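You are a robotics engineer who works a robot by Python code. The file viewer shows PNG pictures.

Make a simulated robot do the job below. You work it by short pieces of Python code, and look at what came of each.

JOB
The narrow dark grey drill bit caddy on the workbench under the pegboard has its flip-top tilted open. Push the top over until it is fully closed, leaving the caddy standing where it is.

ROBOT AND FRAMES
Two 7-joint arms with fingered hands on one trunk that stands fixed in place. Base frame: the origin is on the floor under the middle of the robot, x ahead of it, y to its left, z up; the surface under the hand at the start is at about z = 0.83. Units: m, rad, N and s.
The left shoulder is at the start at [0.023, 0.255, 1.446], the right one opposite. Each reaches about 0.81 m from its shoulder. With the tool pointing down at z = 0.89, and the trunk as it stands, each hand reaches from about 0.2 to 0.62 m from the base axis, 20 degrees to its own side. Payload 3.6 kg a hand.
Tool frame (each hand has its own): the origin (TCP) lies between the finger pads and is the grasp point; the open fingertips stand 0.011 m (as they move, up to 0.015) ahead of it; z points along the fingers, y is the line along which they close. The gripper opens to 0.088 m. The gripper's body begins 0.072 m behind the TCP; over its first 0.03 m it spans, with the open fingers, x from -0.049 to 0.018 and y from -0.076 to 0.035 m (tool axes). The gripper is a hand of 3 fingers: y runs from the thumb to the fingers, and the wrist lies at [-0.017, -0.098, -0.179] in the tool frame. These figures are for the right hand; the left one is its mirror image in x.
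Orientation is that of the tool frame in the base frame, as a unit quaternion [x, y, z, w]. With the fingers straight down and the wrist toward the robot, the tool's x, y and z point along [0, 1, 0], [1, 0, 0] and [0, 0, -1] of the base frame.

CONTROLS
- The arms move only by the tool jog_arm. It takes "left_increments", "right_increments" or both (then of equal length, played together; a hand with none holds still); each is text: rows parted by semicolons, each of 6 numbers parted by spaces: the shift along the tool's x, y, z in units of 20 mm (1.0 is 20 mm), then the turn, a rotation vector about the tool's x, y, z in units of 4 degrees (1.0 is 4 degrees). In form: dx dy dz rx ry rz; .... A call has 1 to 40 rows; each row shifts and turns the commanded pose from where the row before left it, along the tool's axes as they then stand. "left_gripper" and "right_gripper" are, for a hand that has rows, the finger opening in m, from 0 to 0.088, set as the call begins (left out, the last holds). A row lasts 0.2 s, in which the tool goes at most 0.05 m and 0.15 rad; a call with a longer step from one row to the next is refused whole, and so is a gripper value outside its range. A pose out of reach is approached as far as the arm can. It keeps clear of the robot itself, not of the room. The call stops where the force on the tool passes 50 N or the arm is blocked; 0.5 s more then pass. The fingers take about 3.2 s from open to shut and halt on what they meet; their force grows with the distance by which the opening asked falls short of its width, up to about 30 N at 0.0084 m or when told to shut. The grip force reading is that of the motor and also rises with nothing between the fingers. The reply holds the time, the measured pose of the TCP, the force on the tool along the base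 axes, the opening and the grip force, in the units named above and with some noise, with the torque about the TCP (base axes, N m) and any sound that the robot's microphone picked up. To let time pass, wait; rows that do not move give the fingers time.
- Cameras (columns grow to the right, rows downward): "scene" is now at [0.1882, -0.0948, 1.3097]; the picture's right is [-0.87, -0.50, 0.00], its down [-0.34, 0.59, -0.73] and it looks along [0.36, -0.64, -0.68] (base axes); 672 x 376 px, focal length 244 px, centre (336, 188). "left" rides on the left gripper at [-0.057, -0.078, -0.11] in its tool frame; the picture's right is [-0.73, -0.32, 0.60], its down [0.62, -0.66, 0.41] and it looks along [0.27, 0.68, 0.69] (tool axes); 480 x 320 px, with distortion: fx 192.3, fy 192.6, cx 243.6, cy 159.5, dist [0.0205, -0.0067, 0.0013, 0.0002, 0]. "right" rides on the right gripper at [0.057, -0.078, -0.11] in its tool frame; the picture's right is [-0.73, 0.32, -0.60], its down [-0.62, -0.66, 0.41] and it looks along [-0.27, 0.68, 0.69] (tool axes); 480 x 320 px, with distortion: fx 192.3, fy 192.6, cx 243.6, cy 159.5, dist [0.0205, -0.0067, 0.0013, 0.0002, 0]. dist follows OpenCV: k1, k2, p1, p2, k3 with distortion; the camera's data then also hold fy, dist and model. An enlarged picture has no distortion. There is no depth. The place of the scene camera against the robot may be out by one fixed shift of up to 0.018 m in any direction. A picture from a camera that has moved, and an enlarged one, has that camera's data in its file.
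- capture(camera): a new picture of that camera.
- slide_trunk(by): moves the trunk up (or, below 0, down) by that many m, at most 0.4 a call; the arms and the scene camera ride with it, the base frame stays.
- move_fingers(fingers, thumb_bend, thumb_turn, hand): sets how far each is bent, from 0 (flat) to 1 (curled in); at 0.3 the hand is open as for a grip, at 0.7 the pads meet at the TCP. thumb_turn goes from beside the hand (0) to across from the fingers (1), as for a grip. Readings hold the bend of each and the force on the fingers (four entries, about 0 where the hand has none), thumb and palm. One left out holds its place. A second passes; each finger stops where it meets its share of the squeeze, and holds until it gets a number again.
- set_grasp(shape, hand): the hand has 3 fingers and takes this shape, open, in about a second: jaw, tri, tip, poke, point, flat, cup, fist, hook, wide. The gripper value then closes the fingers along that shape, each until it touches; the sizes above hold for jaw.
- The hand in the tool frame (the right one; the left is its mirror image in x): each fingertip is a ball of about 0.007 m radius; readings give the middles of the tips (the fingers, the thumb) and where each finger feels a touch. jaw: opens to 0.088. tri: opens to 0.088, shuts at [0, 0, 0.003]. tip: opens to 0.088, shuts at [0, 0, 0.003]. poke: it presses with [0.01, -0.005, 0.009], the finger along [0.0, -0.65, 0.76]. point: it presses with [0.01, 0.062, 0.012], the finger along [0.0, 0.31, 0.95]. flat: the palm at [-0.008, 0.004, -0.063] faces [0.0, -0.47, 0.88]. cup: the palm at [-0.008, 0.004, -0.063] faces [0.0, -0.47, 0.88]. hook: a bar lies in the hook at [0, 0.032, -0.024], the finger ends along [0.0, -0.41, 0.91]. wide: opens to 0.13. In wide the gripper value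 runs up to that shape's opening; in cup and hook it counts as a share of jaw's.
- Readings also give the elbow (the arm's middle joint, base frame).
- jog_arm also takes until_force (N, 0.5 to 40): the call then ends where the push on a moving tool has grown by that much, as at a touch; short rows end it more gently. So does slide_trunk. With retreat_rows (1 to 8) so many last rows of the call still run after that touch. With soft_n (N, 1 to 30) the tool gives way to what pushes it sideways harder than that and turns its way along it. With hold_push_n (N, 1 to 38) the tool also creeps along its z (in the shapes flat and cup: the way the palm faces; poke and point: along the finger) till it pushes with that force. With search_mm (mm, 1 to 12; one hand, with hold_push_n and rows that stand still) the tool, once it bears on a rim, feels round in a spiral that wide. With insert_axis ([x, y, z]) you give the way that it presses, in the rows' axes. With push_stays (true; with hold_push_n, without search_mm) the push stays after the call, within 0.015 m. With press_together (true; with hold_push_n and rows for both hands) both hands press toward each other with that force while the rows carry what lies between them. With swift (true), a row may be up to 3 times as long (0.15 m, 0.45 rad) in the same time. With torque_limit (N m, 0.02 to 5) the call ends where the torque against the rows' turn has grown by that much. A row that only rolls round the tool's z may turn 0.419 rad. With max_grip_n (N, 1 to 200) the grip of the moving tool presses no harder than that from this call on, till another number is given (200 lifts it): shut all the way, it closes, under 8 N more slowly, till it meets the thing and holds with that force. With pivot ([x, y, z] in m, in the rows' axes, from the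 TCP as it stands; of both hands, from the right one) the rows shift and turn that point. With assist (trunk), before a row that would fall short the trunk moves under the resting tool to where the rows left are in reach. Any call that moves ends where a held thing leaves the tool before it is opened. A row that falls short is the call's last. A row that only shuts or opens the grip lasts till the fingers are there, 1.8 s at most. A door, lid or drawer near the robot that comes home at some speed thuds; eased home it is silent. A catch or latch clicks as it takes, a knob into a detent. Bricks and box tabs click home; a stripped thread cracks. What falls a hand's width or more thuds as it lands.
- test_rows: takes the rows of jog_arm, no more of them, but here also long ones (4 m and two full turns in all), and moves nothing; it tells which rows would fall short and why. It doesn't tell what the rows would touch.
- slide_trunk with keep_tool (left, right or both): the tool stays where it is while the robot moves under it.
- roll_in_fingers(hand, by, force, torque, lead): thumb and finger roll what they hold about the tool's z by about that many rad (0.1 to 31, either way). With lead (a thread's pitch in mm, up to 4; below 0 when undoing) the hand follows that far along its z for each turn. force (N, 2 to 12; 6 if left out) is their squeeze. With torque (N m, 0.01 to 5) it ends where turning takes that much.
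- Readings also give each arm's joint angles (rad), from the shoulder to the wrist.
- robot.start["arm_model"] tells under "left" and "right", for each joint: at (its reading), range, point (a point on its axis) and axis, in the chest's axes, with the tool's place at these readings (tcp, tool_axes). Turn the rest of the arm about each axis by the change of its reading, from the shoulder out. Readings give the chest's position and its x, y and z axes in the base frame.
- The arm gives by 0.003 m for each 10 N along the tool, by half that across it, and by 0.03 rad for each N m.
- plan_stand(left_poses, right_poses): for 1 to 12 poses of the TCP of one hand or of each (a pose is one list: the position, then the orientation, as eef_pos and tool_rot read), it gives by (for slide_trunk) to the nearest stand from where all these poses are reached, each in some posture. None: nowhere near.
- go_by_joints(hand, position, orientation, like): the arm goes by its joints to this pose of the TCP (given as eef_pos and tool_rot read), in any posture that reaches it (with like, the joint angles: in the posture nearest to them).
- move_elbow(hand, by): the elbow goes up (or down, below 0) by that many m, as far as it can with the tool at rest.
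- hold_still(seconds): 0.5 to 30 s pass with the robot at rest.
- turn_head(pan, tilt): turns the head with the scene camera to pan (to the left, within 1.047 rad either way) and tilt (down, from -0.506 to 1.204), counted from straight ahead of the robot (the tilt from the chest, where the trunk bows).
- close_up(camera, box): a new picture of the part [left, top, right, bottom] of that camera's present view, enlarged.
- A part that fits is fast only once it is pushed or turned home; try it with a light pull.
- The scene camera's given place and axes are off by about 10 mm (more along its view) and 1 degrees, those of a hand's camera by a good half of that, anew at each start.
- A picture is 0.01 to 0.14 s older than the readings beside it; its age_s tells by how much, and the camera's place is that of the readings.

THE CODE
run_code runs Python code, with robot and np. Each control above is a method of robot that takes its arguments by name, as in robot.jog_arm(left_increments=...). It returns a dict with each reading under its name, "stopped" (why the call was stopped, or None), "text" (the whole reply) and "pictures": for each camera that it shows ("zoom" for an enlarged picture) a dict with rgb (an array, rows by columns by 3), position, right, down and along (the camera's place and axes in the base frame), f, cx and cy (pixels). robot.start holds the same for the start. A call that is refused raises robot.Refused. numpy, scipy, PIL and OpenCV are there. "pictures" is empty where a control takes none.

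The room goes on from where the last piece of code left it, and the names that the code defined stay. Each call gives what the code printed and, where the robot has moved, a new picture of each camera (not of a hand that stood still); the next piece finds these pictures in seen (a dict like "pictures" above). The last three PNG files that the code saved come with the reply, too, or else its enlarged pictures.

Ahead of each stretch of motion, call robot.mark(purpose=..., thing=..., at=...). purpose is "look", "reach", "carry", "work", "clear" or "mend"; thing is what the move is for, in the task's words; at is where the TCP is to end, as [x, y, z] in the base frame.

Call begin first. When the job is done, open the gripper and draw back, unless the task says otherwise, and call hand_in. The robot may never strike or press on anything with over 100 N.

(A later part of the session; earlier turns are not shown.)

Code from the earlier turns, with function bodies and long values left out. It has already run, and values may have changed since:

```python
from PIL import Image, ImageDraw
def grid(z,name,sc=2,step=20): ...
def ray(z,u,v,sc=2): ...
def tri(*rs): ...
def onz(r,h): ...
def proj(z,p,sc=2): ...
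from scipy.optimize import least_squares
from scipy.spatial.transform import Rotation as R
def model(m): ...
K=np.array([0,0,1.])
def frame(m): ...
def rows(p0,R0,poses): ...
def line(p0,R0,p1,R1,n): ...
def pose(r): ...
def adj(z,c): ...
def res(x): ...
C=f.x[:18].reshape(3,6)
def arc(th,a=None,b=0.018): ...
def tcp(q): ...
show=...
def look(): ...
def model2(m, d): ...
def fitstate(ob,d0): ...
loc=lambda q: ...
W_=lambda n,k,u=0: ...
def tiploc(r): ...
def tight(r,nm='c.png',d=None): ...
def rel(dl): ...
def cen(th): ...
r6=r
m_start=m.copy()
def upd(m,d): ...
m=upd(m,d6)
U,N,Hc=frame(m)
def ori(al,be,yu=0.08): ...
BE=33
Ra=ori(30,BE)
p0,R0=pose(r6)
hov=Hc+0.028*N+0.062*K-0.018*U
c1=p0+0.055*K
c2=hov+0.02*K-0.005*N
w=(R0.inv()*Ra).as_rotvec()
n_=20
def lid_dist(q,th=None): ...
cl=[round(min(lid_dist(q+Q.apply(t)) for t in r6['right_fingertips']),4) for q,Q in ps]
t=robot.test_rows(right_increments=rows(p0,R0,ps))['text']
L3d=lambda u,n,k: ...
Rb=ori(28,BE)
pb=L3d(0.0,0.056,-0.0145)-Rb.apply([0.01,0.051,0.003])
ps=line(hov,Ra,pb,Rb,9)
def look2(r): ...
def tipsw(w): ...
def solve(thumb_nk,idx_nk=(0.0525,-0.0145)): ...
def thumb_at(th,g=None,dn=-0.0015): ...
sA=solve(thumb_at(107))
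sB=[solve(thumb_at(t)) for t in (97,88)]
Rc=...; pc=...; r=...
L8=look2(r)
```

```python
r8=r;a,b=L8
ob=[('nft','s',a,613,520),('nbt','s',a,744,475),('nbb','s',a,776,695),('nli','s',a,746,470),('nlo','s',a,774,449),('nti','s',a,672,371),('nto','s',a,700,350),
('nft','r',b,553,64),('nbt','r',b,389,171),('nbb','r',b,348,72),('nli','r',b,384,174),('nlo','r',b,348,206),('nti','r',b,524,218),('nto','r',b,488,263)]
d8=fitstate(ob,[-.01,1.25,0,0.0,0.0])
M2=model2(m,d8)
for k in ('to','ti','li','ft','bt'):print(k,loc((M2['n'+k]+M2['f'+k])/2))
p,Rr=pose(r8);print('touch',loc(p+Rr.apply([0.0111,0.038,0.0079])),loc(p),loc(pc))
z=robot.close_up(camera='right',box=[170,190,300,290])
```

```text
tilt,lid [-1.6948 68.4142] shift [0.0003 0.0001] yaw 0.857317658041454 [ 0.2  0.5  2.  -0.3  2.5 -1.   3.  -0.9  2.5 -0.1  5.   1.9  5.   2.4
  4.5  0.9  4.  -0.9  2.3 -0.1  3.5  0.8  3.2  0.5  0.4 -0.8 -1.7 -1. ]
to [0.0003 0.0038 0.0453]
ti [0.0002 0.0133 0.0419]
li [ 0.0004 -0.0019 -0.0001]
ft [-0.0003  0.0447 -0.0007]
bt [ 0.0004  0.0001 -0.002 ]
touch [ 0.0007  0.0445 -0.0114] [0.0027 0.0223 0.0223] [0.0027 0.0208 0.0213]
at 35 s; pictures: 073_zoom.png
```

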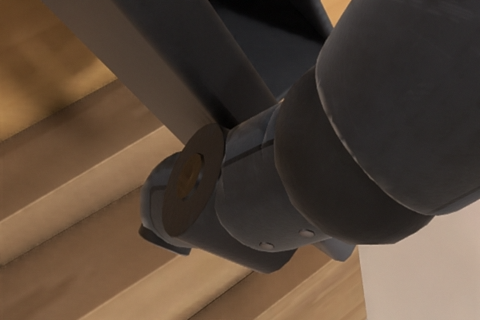

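```python
sC=solve((0.0165,0.0395),(0.0542,-0.0125));print(loc(sC[0]),sC[2:])
def lin(p0,R0,p1,R1,n):
    w=(R0.inv()*R1).as_rotvec();return [(p0+(p1-p0)*i/n,R0*R.from_rotvec(w*i/n)) for i in range(1,n+1)]
ps=lin(pc,Rc,sC[0],sC[1],4)
t=robot.test_rows(right_increments=rows(pc,Rc,ps))['text'];print(t)
if 'every row is in reach' in t:
    robot.mark(purpose='work',thing='flip-top of the drill bit caddy',at=sC[0].tolist())
    r=robot.jog_arm(right_increments=rows(pc,Rc,ps),right_gripper=float(sC[2]))
    pc,Rc=sC[:2]
    show(r);print(tiploc(r));L9=look2(r)
```

```text
[0.003  0.0412 0.0183] (np.float64(0.04725652857096296), np.float64(50.099021185653136))
every row is in reach
right fingertips at the last pose, as now bent (base frame): [[0.578, -0.416, 0.915], [0.596, -0.418, 0.923], [0.554, -0.458, 0.981]]
time: 36.9
right_eef_pos: [0.5696, -0.435, 0.9526]
right_tool_rot: [0.15, 0.854, -0.474, 0.152]
right_contact_force: [-0.1, 0.2, -0.8]
right_moment: [0.02, 0.0, 0.04]
right_opening: 0.0465
right_grip_force: 0.1
right_shape: wide
right_bend: [0.49, 0.49, 1.0]
right_finger forces: [0.0, 0.0, 0.0, 0.0, 0.0, 0.1]
right_fingertips: [[0.0101, 0.0306, 0.0045], [-0.01, 0.0315, 0.0045], [-0.0001, -0.0326, 0.0025]]
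right_joint angles: [0.92, 0.358, -1.19, 0.504, 0.572, -0.866, -0.916]
right_elbow: [0.2669, -0.3334, 1.2708]
right joints allow a turn about the tool's z of: [1.571, 0.0]
chest position: [0.007, -0.0016, 1.4452]
[array([-0.0004,  0.0559, -0.0117]), array([ 0.0164,  0.064 , -0.0043]), array([0.0019, 0.0207, 0.0418])]
at 37 s; pictures: scene, right, a.png, b.png
```

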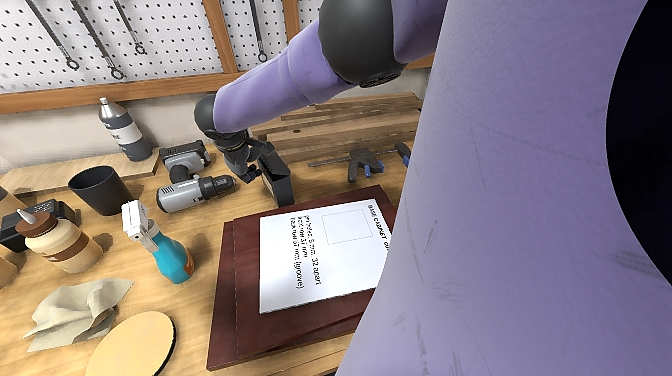

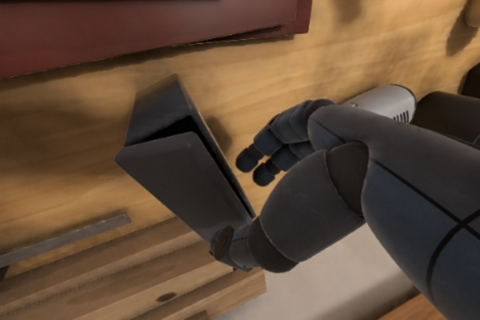

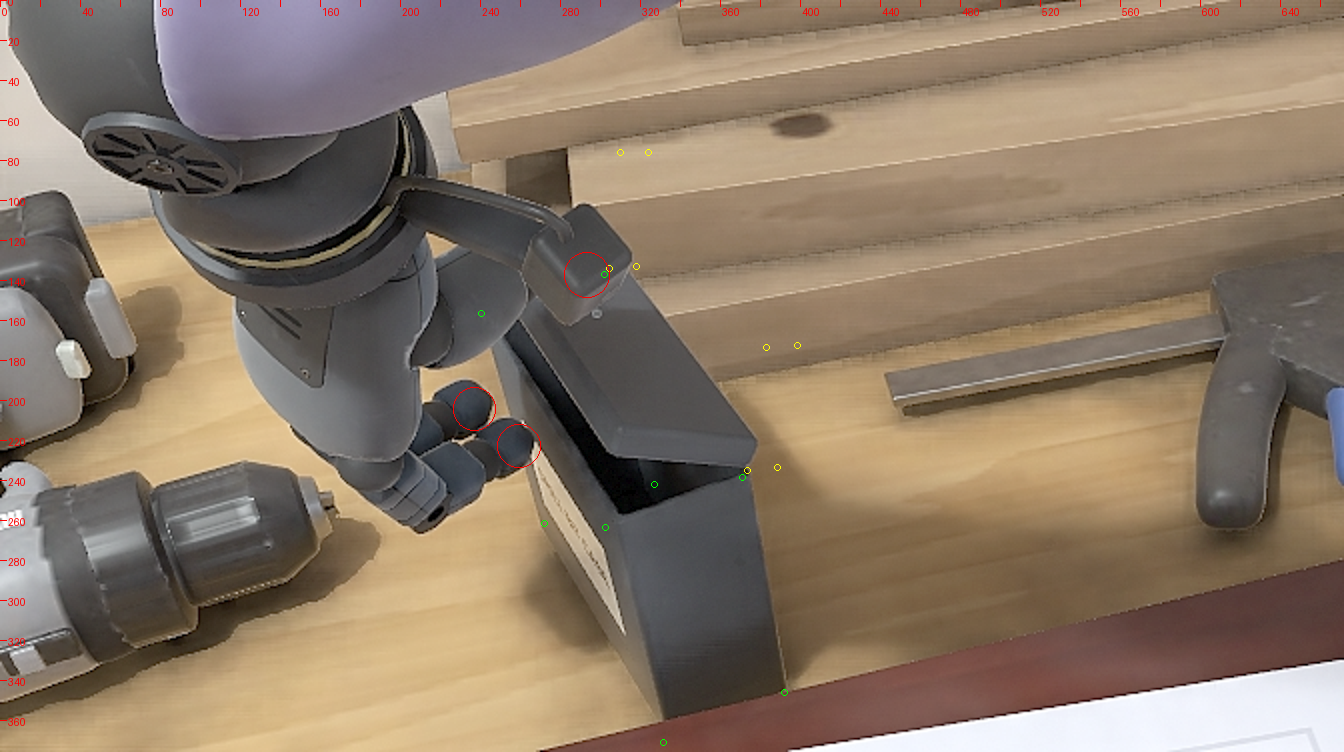

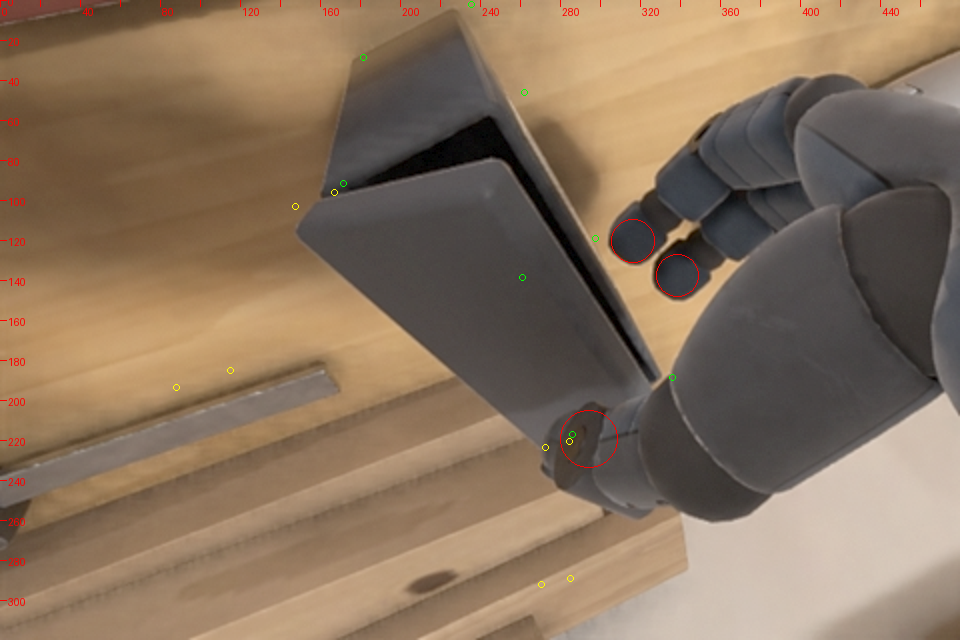

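```python
r9=r;a,b=L9
ob=[('nft','s',a,620,521),('nbt','s',a,750,474),('nbb','s',a,787,693),('nli','s',a,750,468),('nlo','s',a,758,440),('nti','s',a,611,455),('nto','s',a,619,428),
('nft','r',b,497,106),('nbb','r',b,350,62),('nfb','r',b,458,6),('nli','r',b,320,198),('nlo','r',b,292,235),('nti','r',b,503,156),('nto','r',b,490,198)]
d9=fitstate(ob,[-.001,0.5,0,0.0,0.0]);M2=model2(m,d9)
for k in ('to','ti','li','ft','bt'):print(k,loc((M2['n'+k]+M2['f'+k])/2))
tT=np.array(r9['right_fingertips'][2]);print(loc(pc+Rc.apply(tT)))
def TH(n,k,al,u=0.002):
    Q=ori(al,BE);return L3d(u,n,k)-Q.apply(tT),Q
ps=[TH(*x) for x in [(0.0200,0.0395,48.5),(0.0215,0.0368,46),(0.0232,0.0338,43),(0.0247,0.0305,40.5),(0.0258,0.0275,38.5),(0.0264,0.025,38)]]
ps+=[TH(0.0265,k,38) for k in [0.023,0.0215]+list(np.arange(0.0203,0.011,-0.0008))]
t=robot.test_rows(right_increments=rows(pc,Rc,ps))['text'];print(t)
if 'every row is in reach' in t:
    robot.mark(purpose='work',thing='flip-top of the drill bit caddy',at=TH(0.0265,0.016,38)[0].tolist())
    r=robot.jog_arm(right_increments=rows(pc,Rc,ps),until_force=5)
    show(r);print(tiploc(r));L10=look2(r)
```

```text
tilt,lid [ 0.9552 28.5762] shift [-0.0004 -0.0045] yaw -1.553712891593833 [-2.   0.5  0.5 -0.2  3.3 -2.1  2.1 -0.4  2.8  0.   3.5  0.5  3.9  0.2
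  6.  -1.6  0.4  0.3  1.4  2.1  0.2  0.3  0.7 -1.3  0.5  1.2 -0.3 -1.6]
to [0.0005 0.0303 0.0304]
ti [0.0006 0.035  0.0215]
li [-0.0004 -0.0046  0.0008]
ft [ 0.0008  0.042  -0.002 ]
bt [-0.0004 -0.0027 -0.0012]
[0.0019 0.0187 0.042 ]
every row is in reach
right fingertips at the last pose, as now bent (base frame): [[0.582, -0.406, 0.902], [0.599, -0.41, 0.911], [0.561, -0.447, 0.946]]
time: 41.1
right_eef_pos: [0.5764, -0.4239, 0.9291]
right_tool_rot: [0.189, 0.884, -0.387, 0.182]
right_contact_force: [0.2, 0.8, 3.4]
right_moment: [-0.08, 0.04, 0.0]
right_opening: 0.0474
right_grip_force: 0.1
right_shape: wide
right_bend: [0.49, 0.48, 1.0]
right_finger forces: [0.1, 0.1, 0.0, 0.1, 2.9, 0.0]
right_fingertips: [[0.0101, 0.0306, 0.0045], [-0.01, 0.0315, 0.0045], [-0.0013, -0.0331, 0.0025]]
right_touch: [-, -, [0.0017, -0.0288, 0.0061]]
right_joint angles: [0.874, 0.37, -1.098, 0.471, 0.693, -0.679, -0.991]
right_elbow: [0.2627, -0.342, 1.2605]
right joints allow a turn about the tool's z of: [1.396, 0.0]
chest position: [0.0069, -0.0009, 1.4454]
heard: thud
[array([-0.0004,  0.0748, -0.0319]), array([ 0.0165,  0.0812, -0.023 ]), array([0.003 , 0.0292, 0.014 ])]
at 41 s; pictures: scene, right, a.png, b.png
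```

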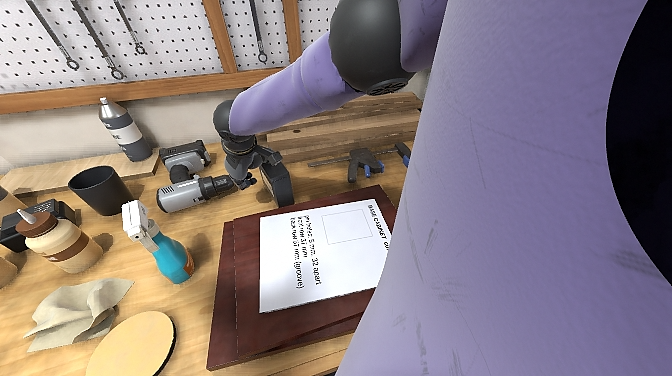

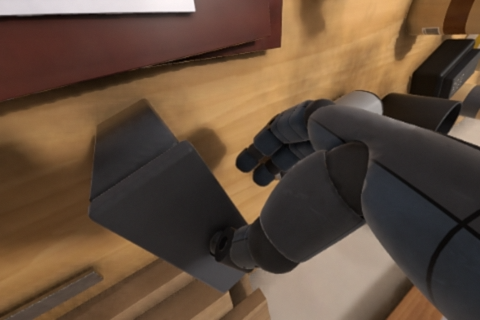

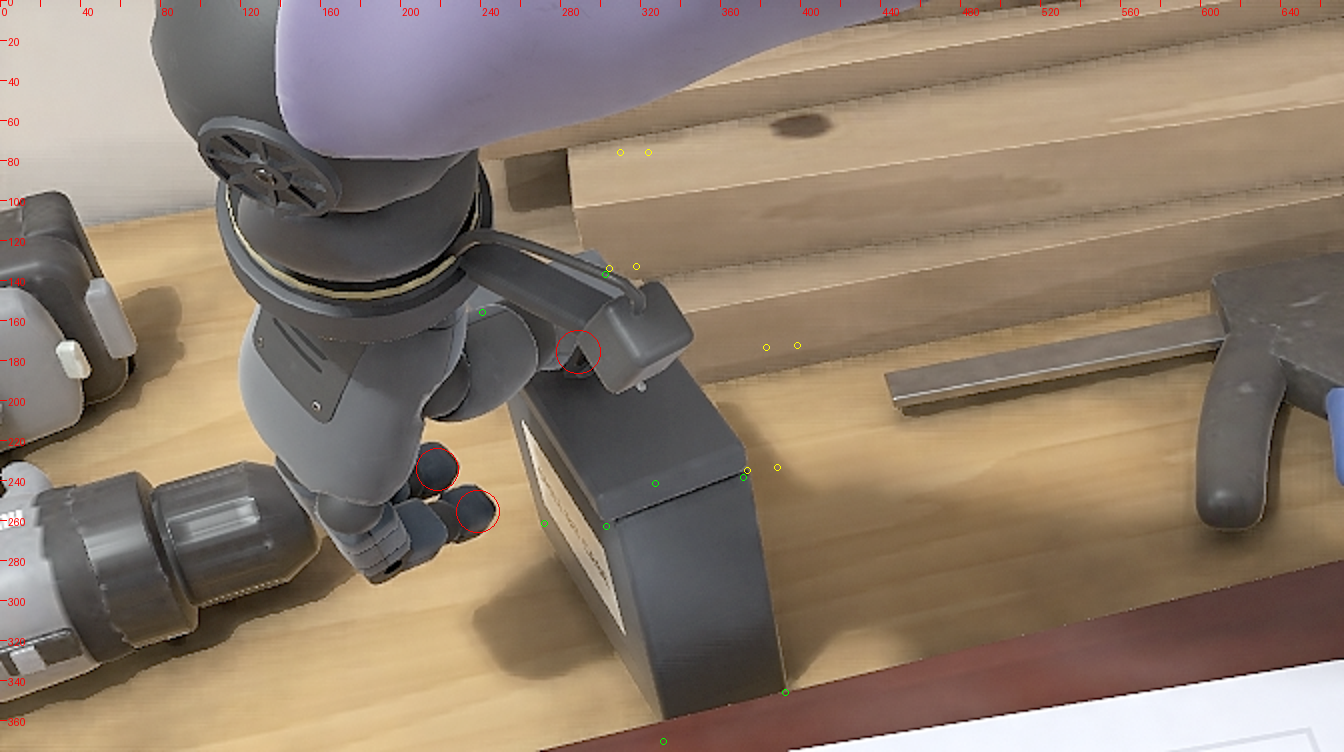

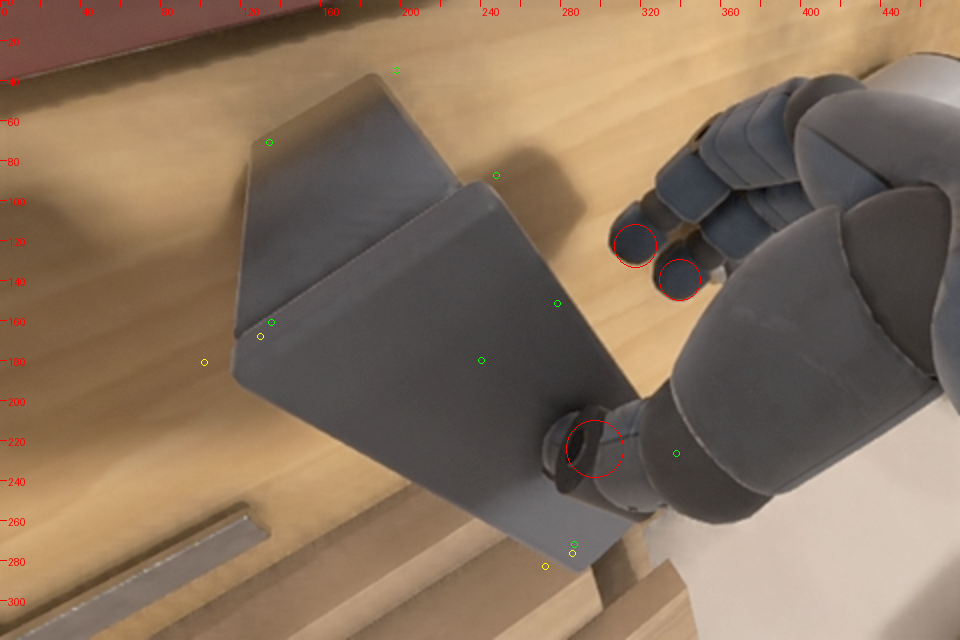

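```python
r10=r
grid(robot.close_up(camera='scene',box=[258,160,305,200])['pictures']['zoom'],'a.png')
grid(robot.close_up(camera='right',box=[75,120,215,225])['pictures']['zoom'],'b.png')
```

```text
at 41 s; pictures: a.png, b.png
```

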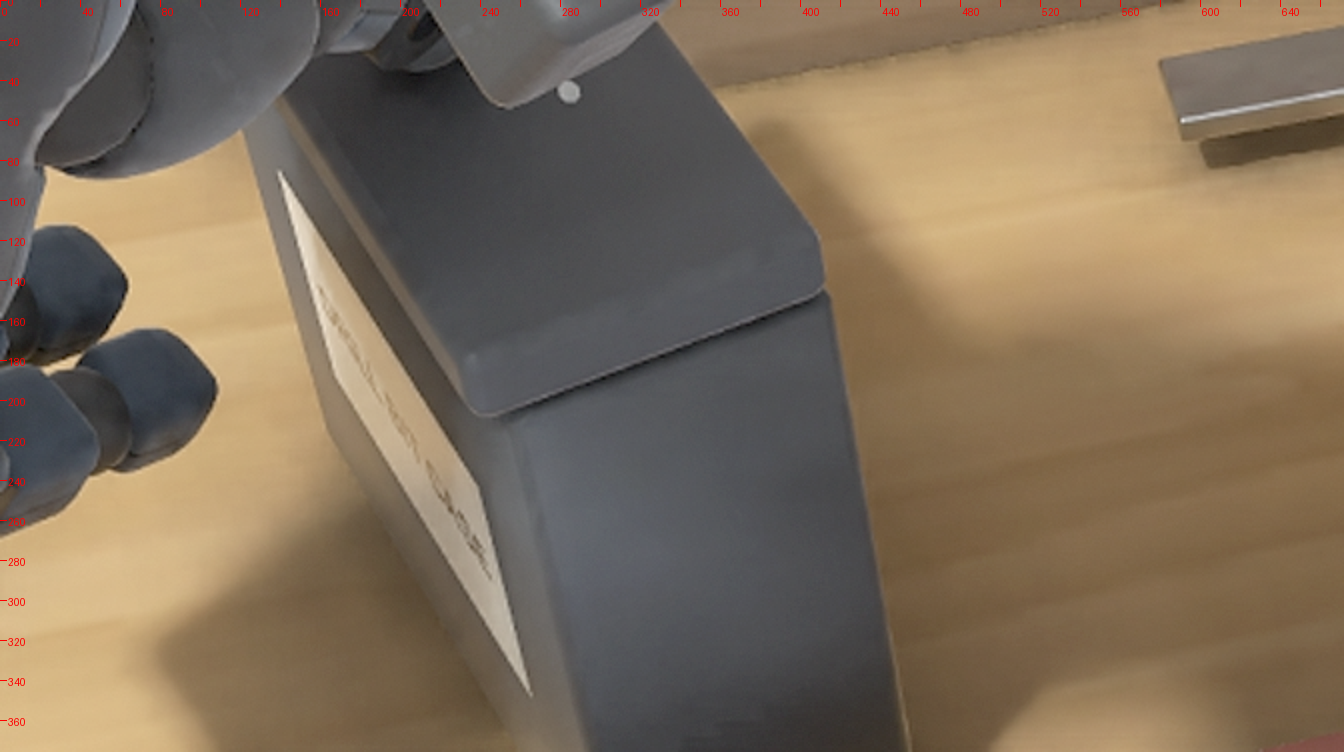

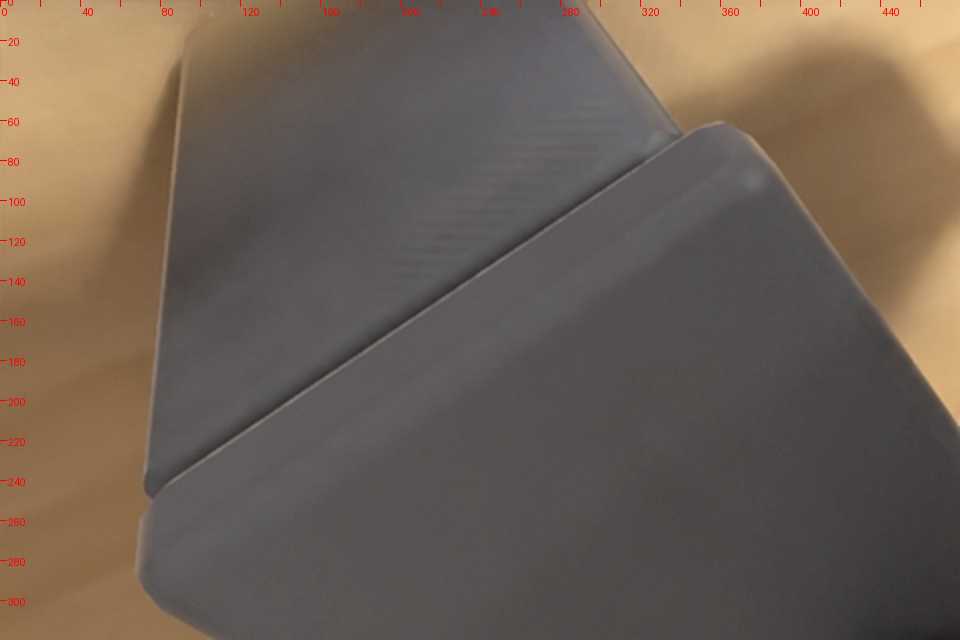

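```python
p0,R0=pose(r10)
end=p0+0.17*K-0.09*U-0.07*N;c1=p0+0.13*K
n_=12;ps=[]
for i in range(1,n_+1):
    t=i/n_;s=t*t*(3-2*t);ps.append(((1-s)**2*p0+2*s*(1-s)*c1+s*s*end,R0))
t=robot.test_rows(right_increments=rows(p0,R0,ps))['text'];print(t)
if 'every row is in reach' in t:
    robot.mark(purpose='clear',thing='drill bit caddy',at=end.tolist())
    r=robot.jog_arm(right_increments=rows(p0,R0,ps),right_gripper=0.088)
    show(r)
    z=robot.close_up(camera='scene',box=[245,130,305,212])['pictures']['zoom']
    grid(z,'a.png');im=Image.open('a.png');dr=ImageDraw.Draw(im)
    for k,v in model(m_start).items():
        if k in('nft','nbt','nbb','fft','ffb'):
            x,y=proj(adj(z,C[0]),v);dr.ellipse([x-3,y-3,x+3,y+3],outline=(0,255,0))
    im.save('a.png')
```

```text
every row is in reach
right fingertips at the last pose, as now bent (base frame): [[0.469, -0.42, 1.072], [0.486, -0.424, 1.081], [0.447, -0.461, 1.117]]
time: 44.5
right_eef_pos: [0.4619, -0.4382, 1.0982]
right_tool_rot: [0.188, 0.885, -0.386, 0.181]
right_contact_force: [0.4, 0.6, 0.4]
right_moment: [0.03, 0.0, 0.0]
right_opening: 0.088
right_grip_force: 0.1
right_shape: wide
right_bend: [0.3, 0.3, 0.97]
right_finger forces: [0.0, 0.0, 0.0, 0.0, 0.1, 0.0]
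right_fingertips: [[0.0098, 0.0503, 0.0046], [-0.0103, 0.0505, 0.0041], [0.0004, -0.0519, 0.0011]]
right_joint angles: [0.77, 1.068, -1.058, 1.782, 0.696, -1.239, -0.565]
right_elbow: [0.1496, -0.5162, 1.33]
right joints allow a turn about the tool's z of: [4.189, -3.142]
chest position: [0.0063, -0.0008, 1.4454]
at 45 s; pictures: scene, right, a.png
```

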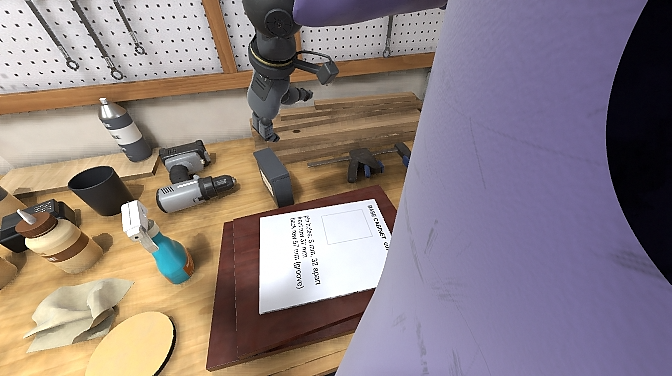

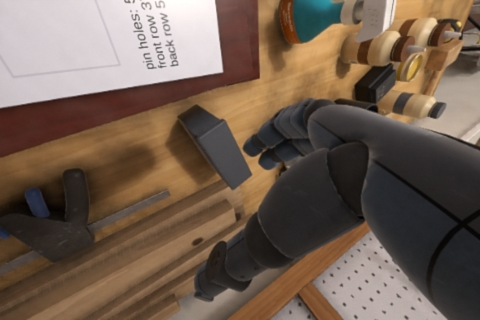

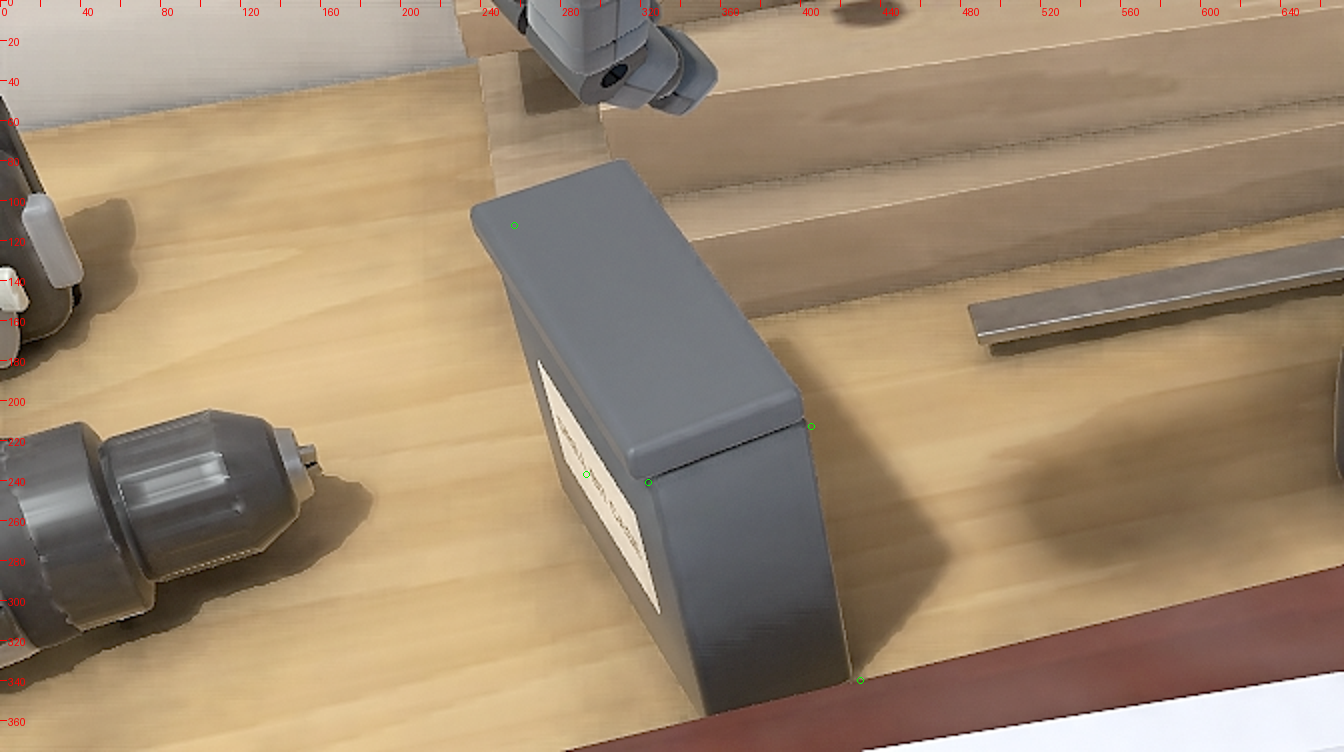

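Request:
hand_in()

```text
Handed in.
```

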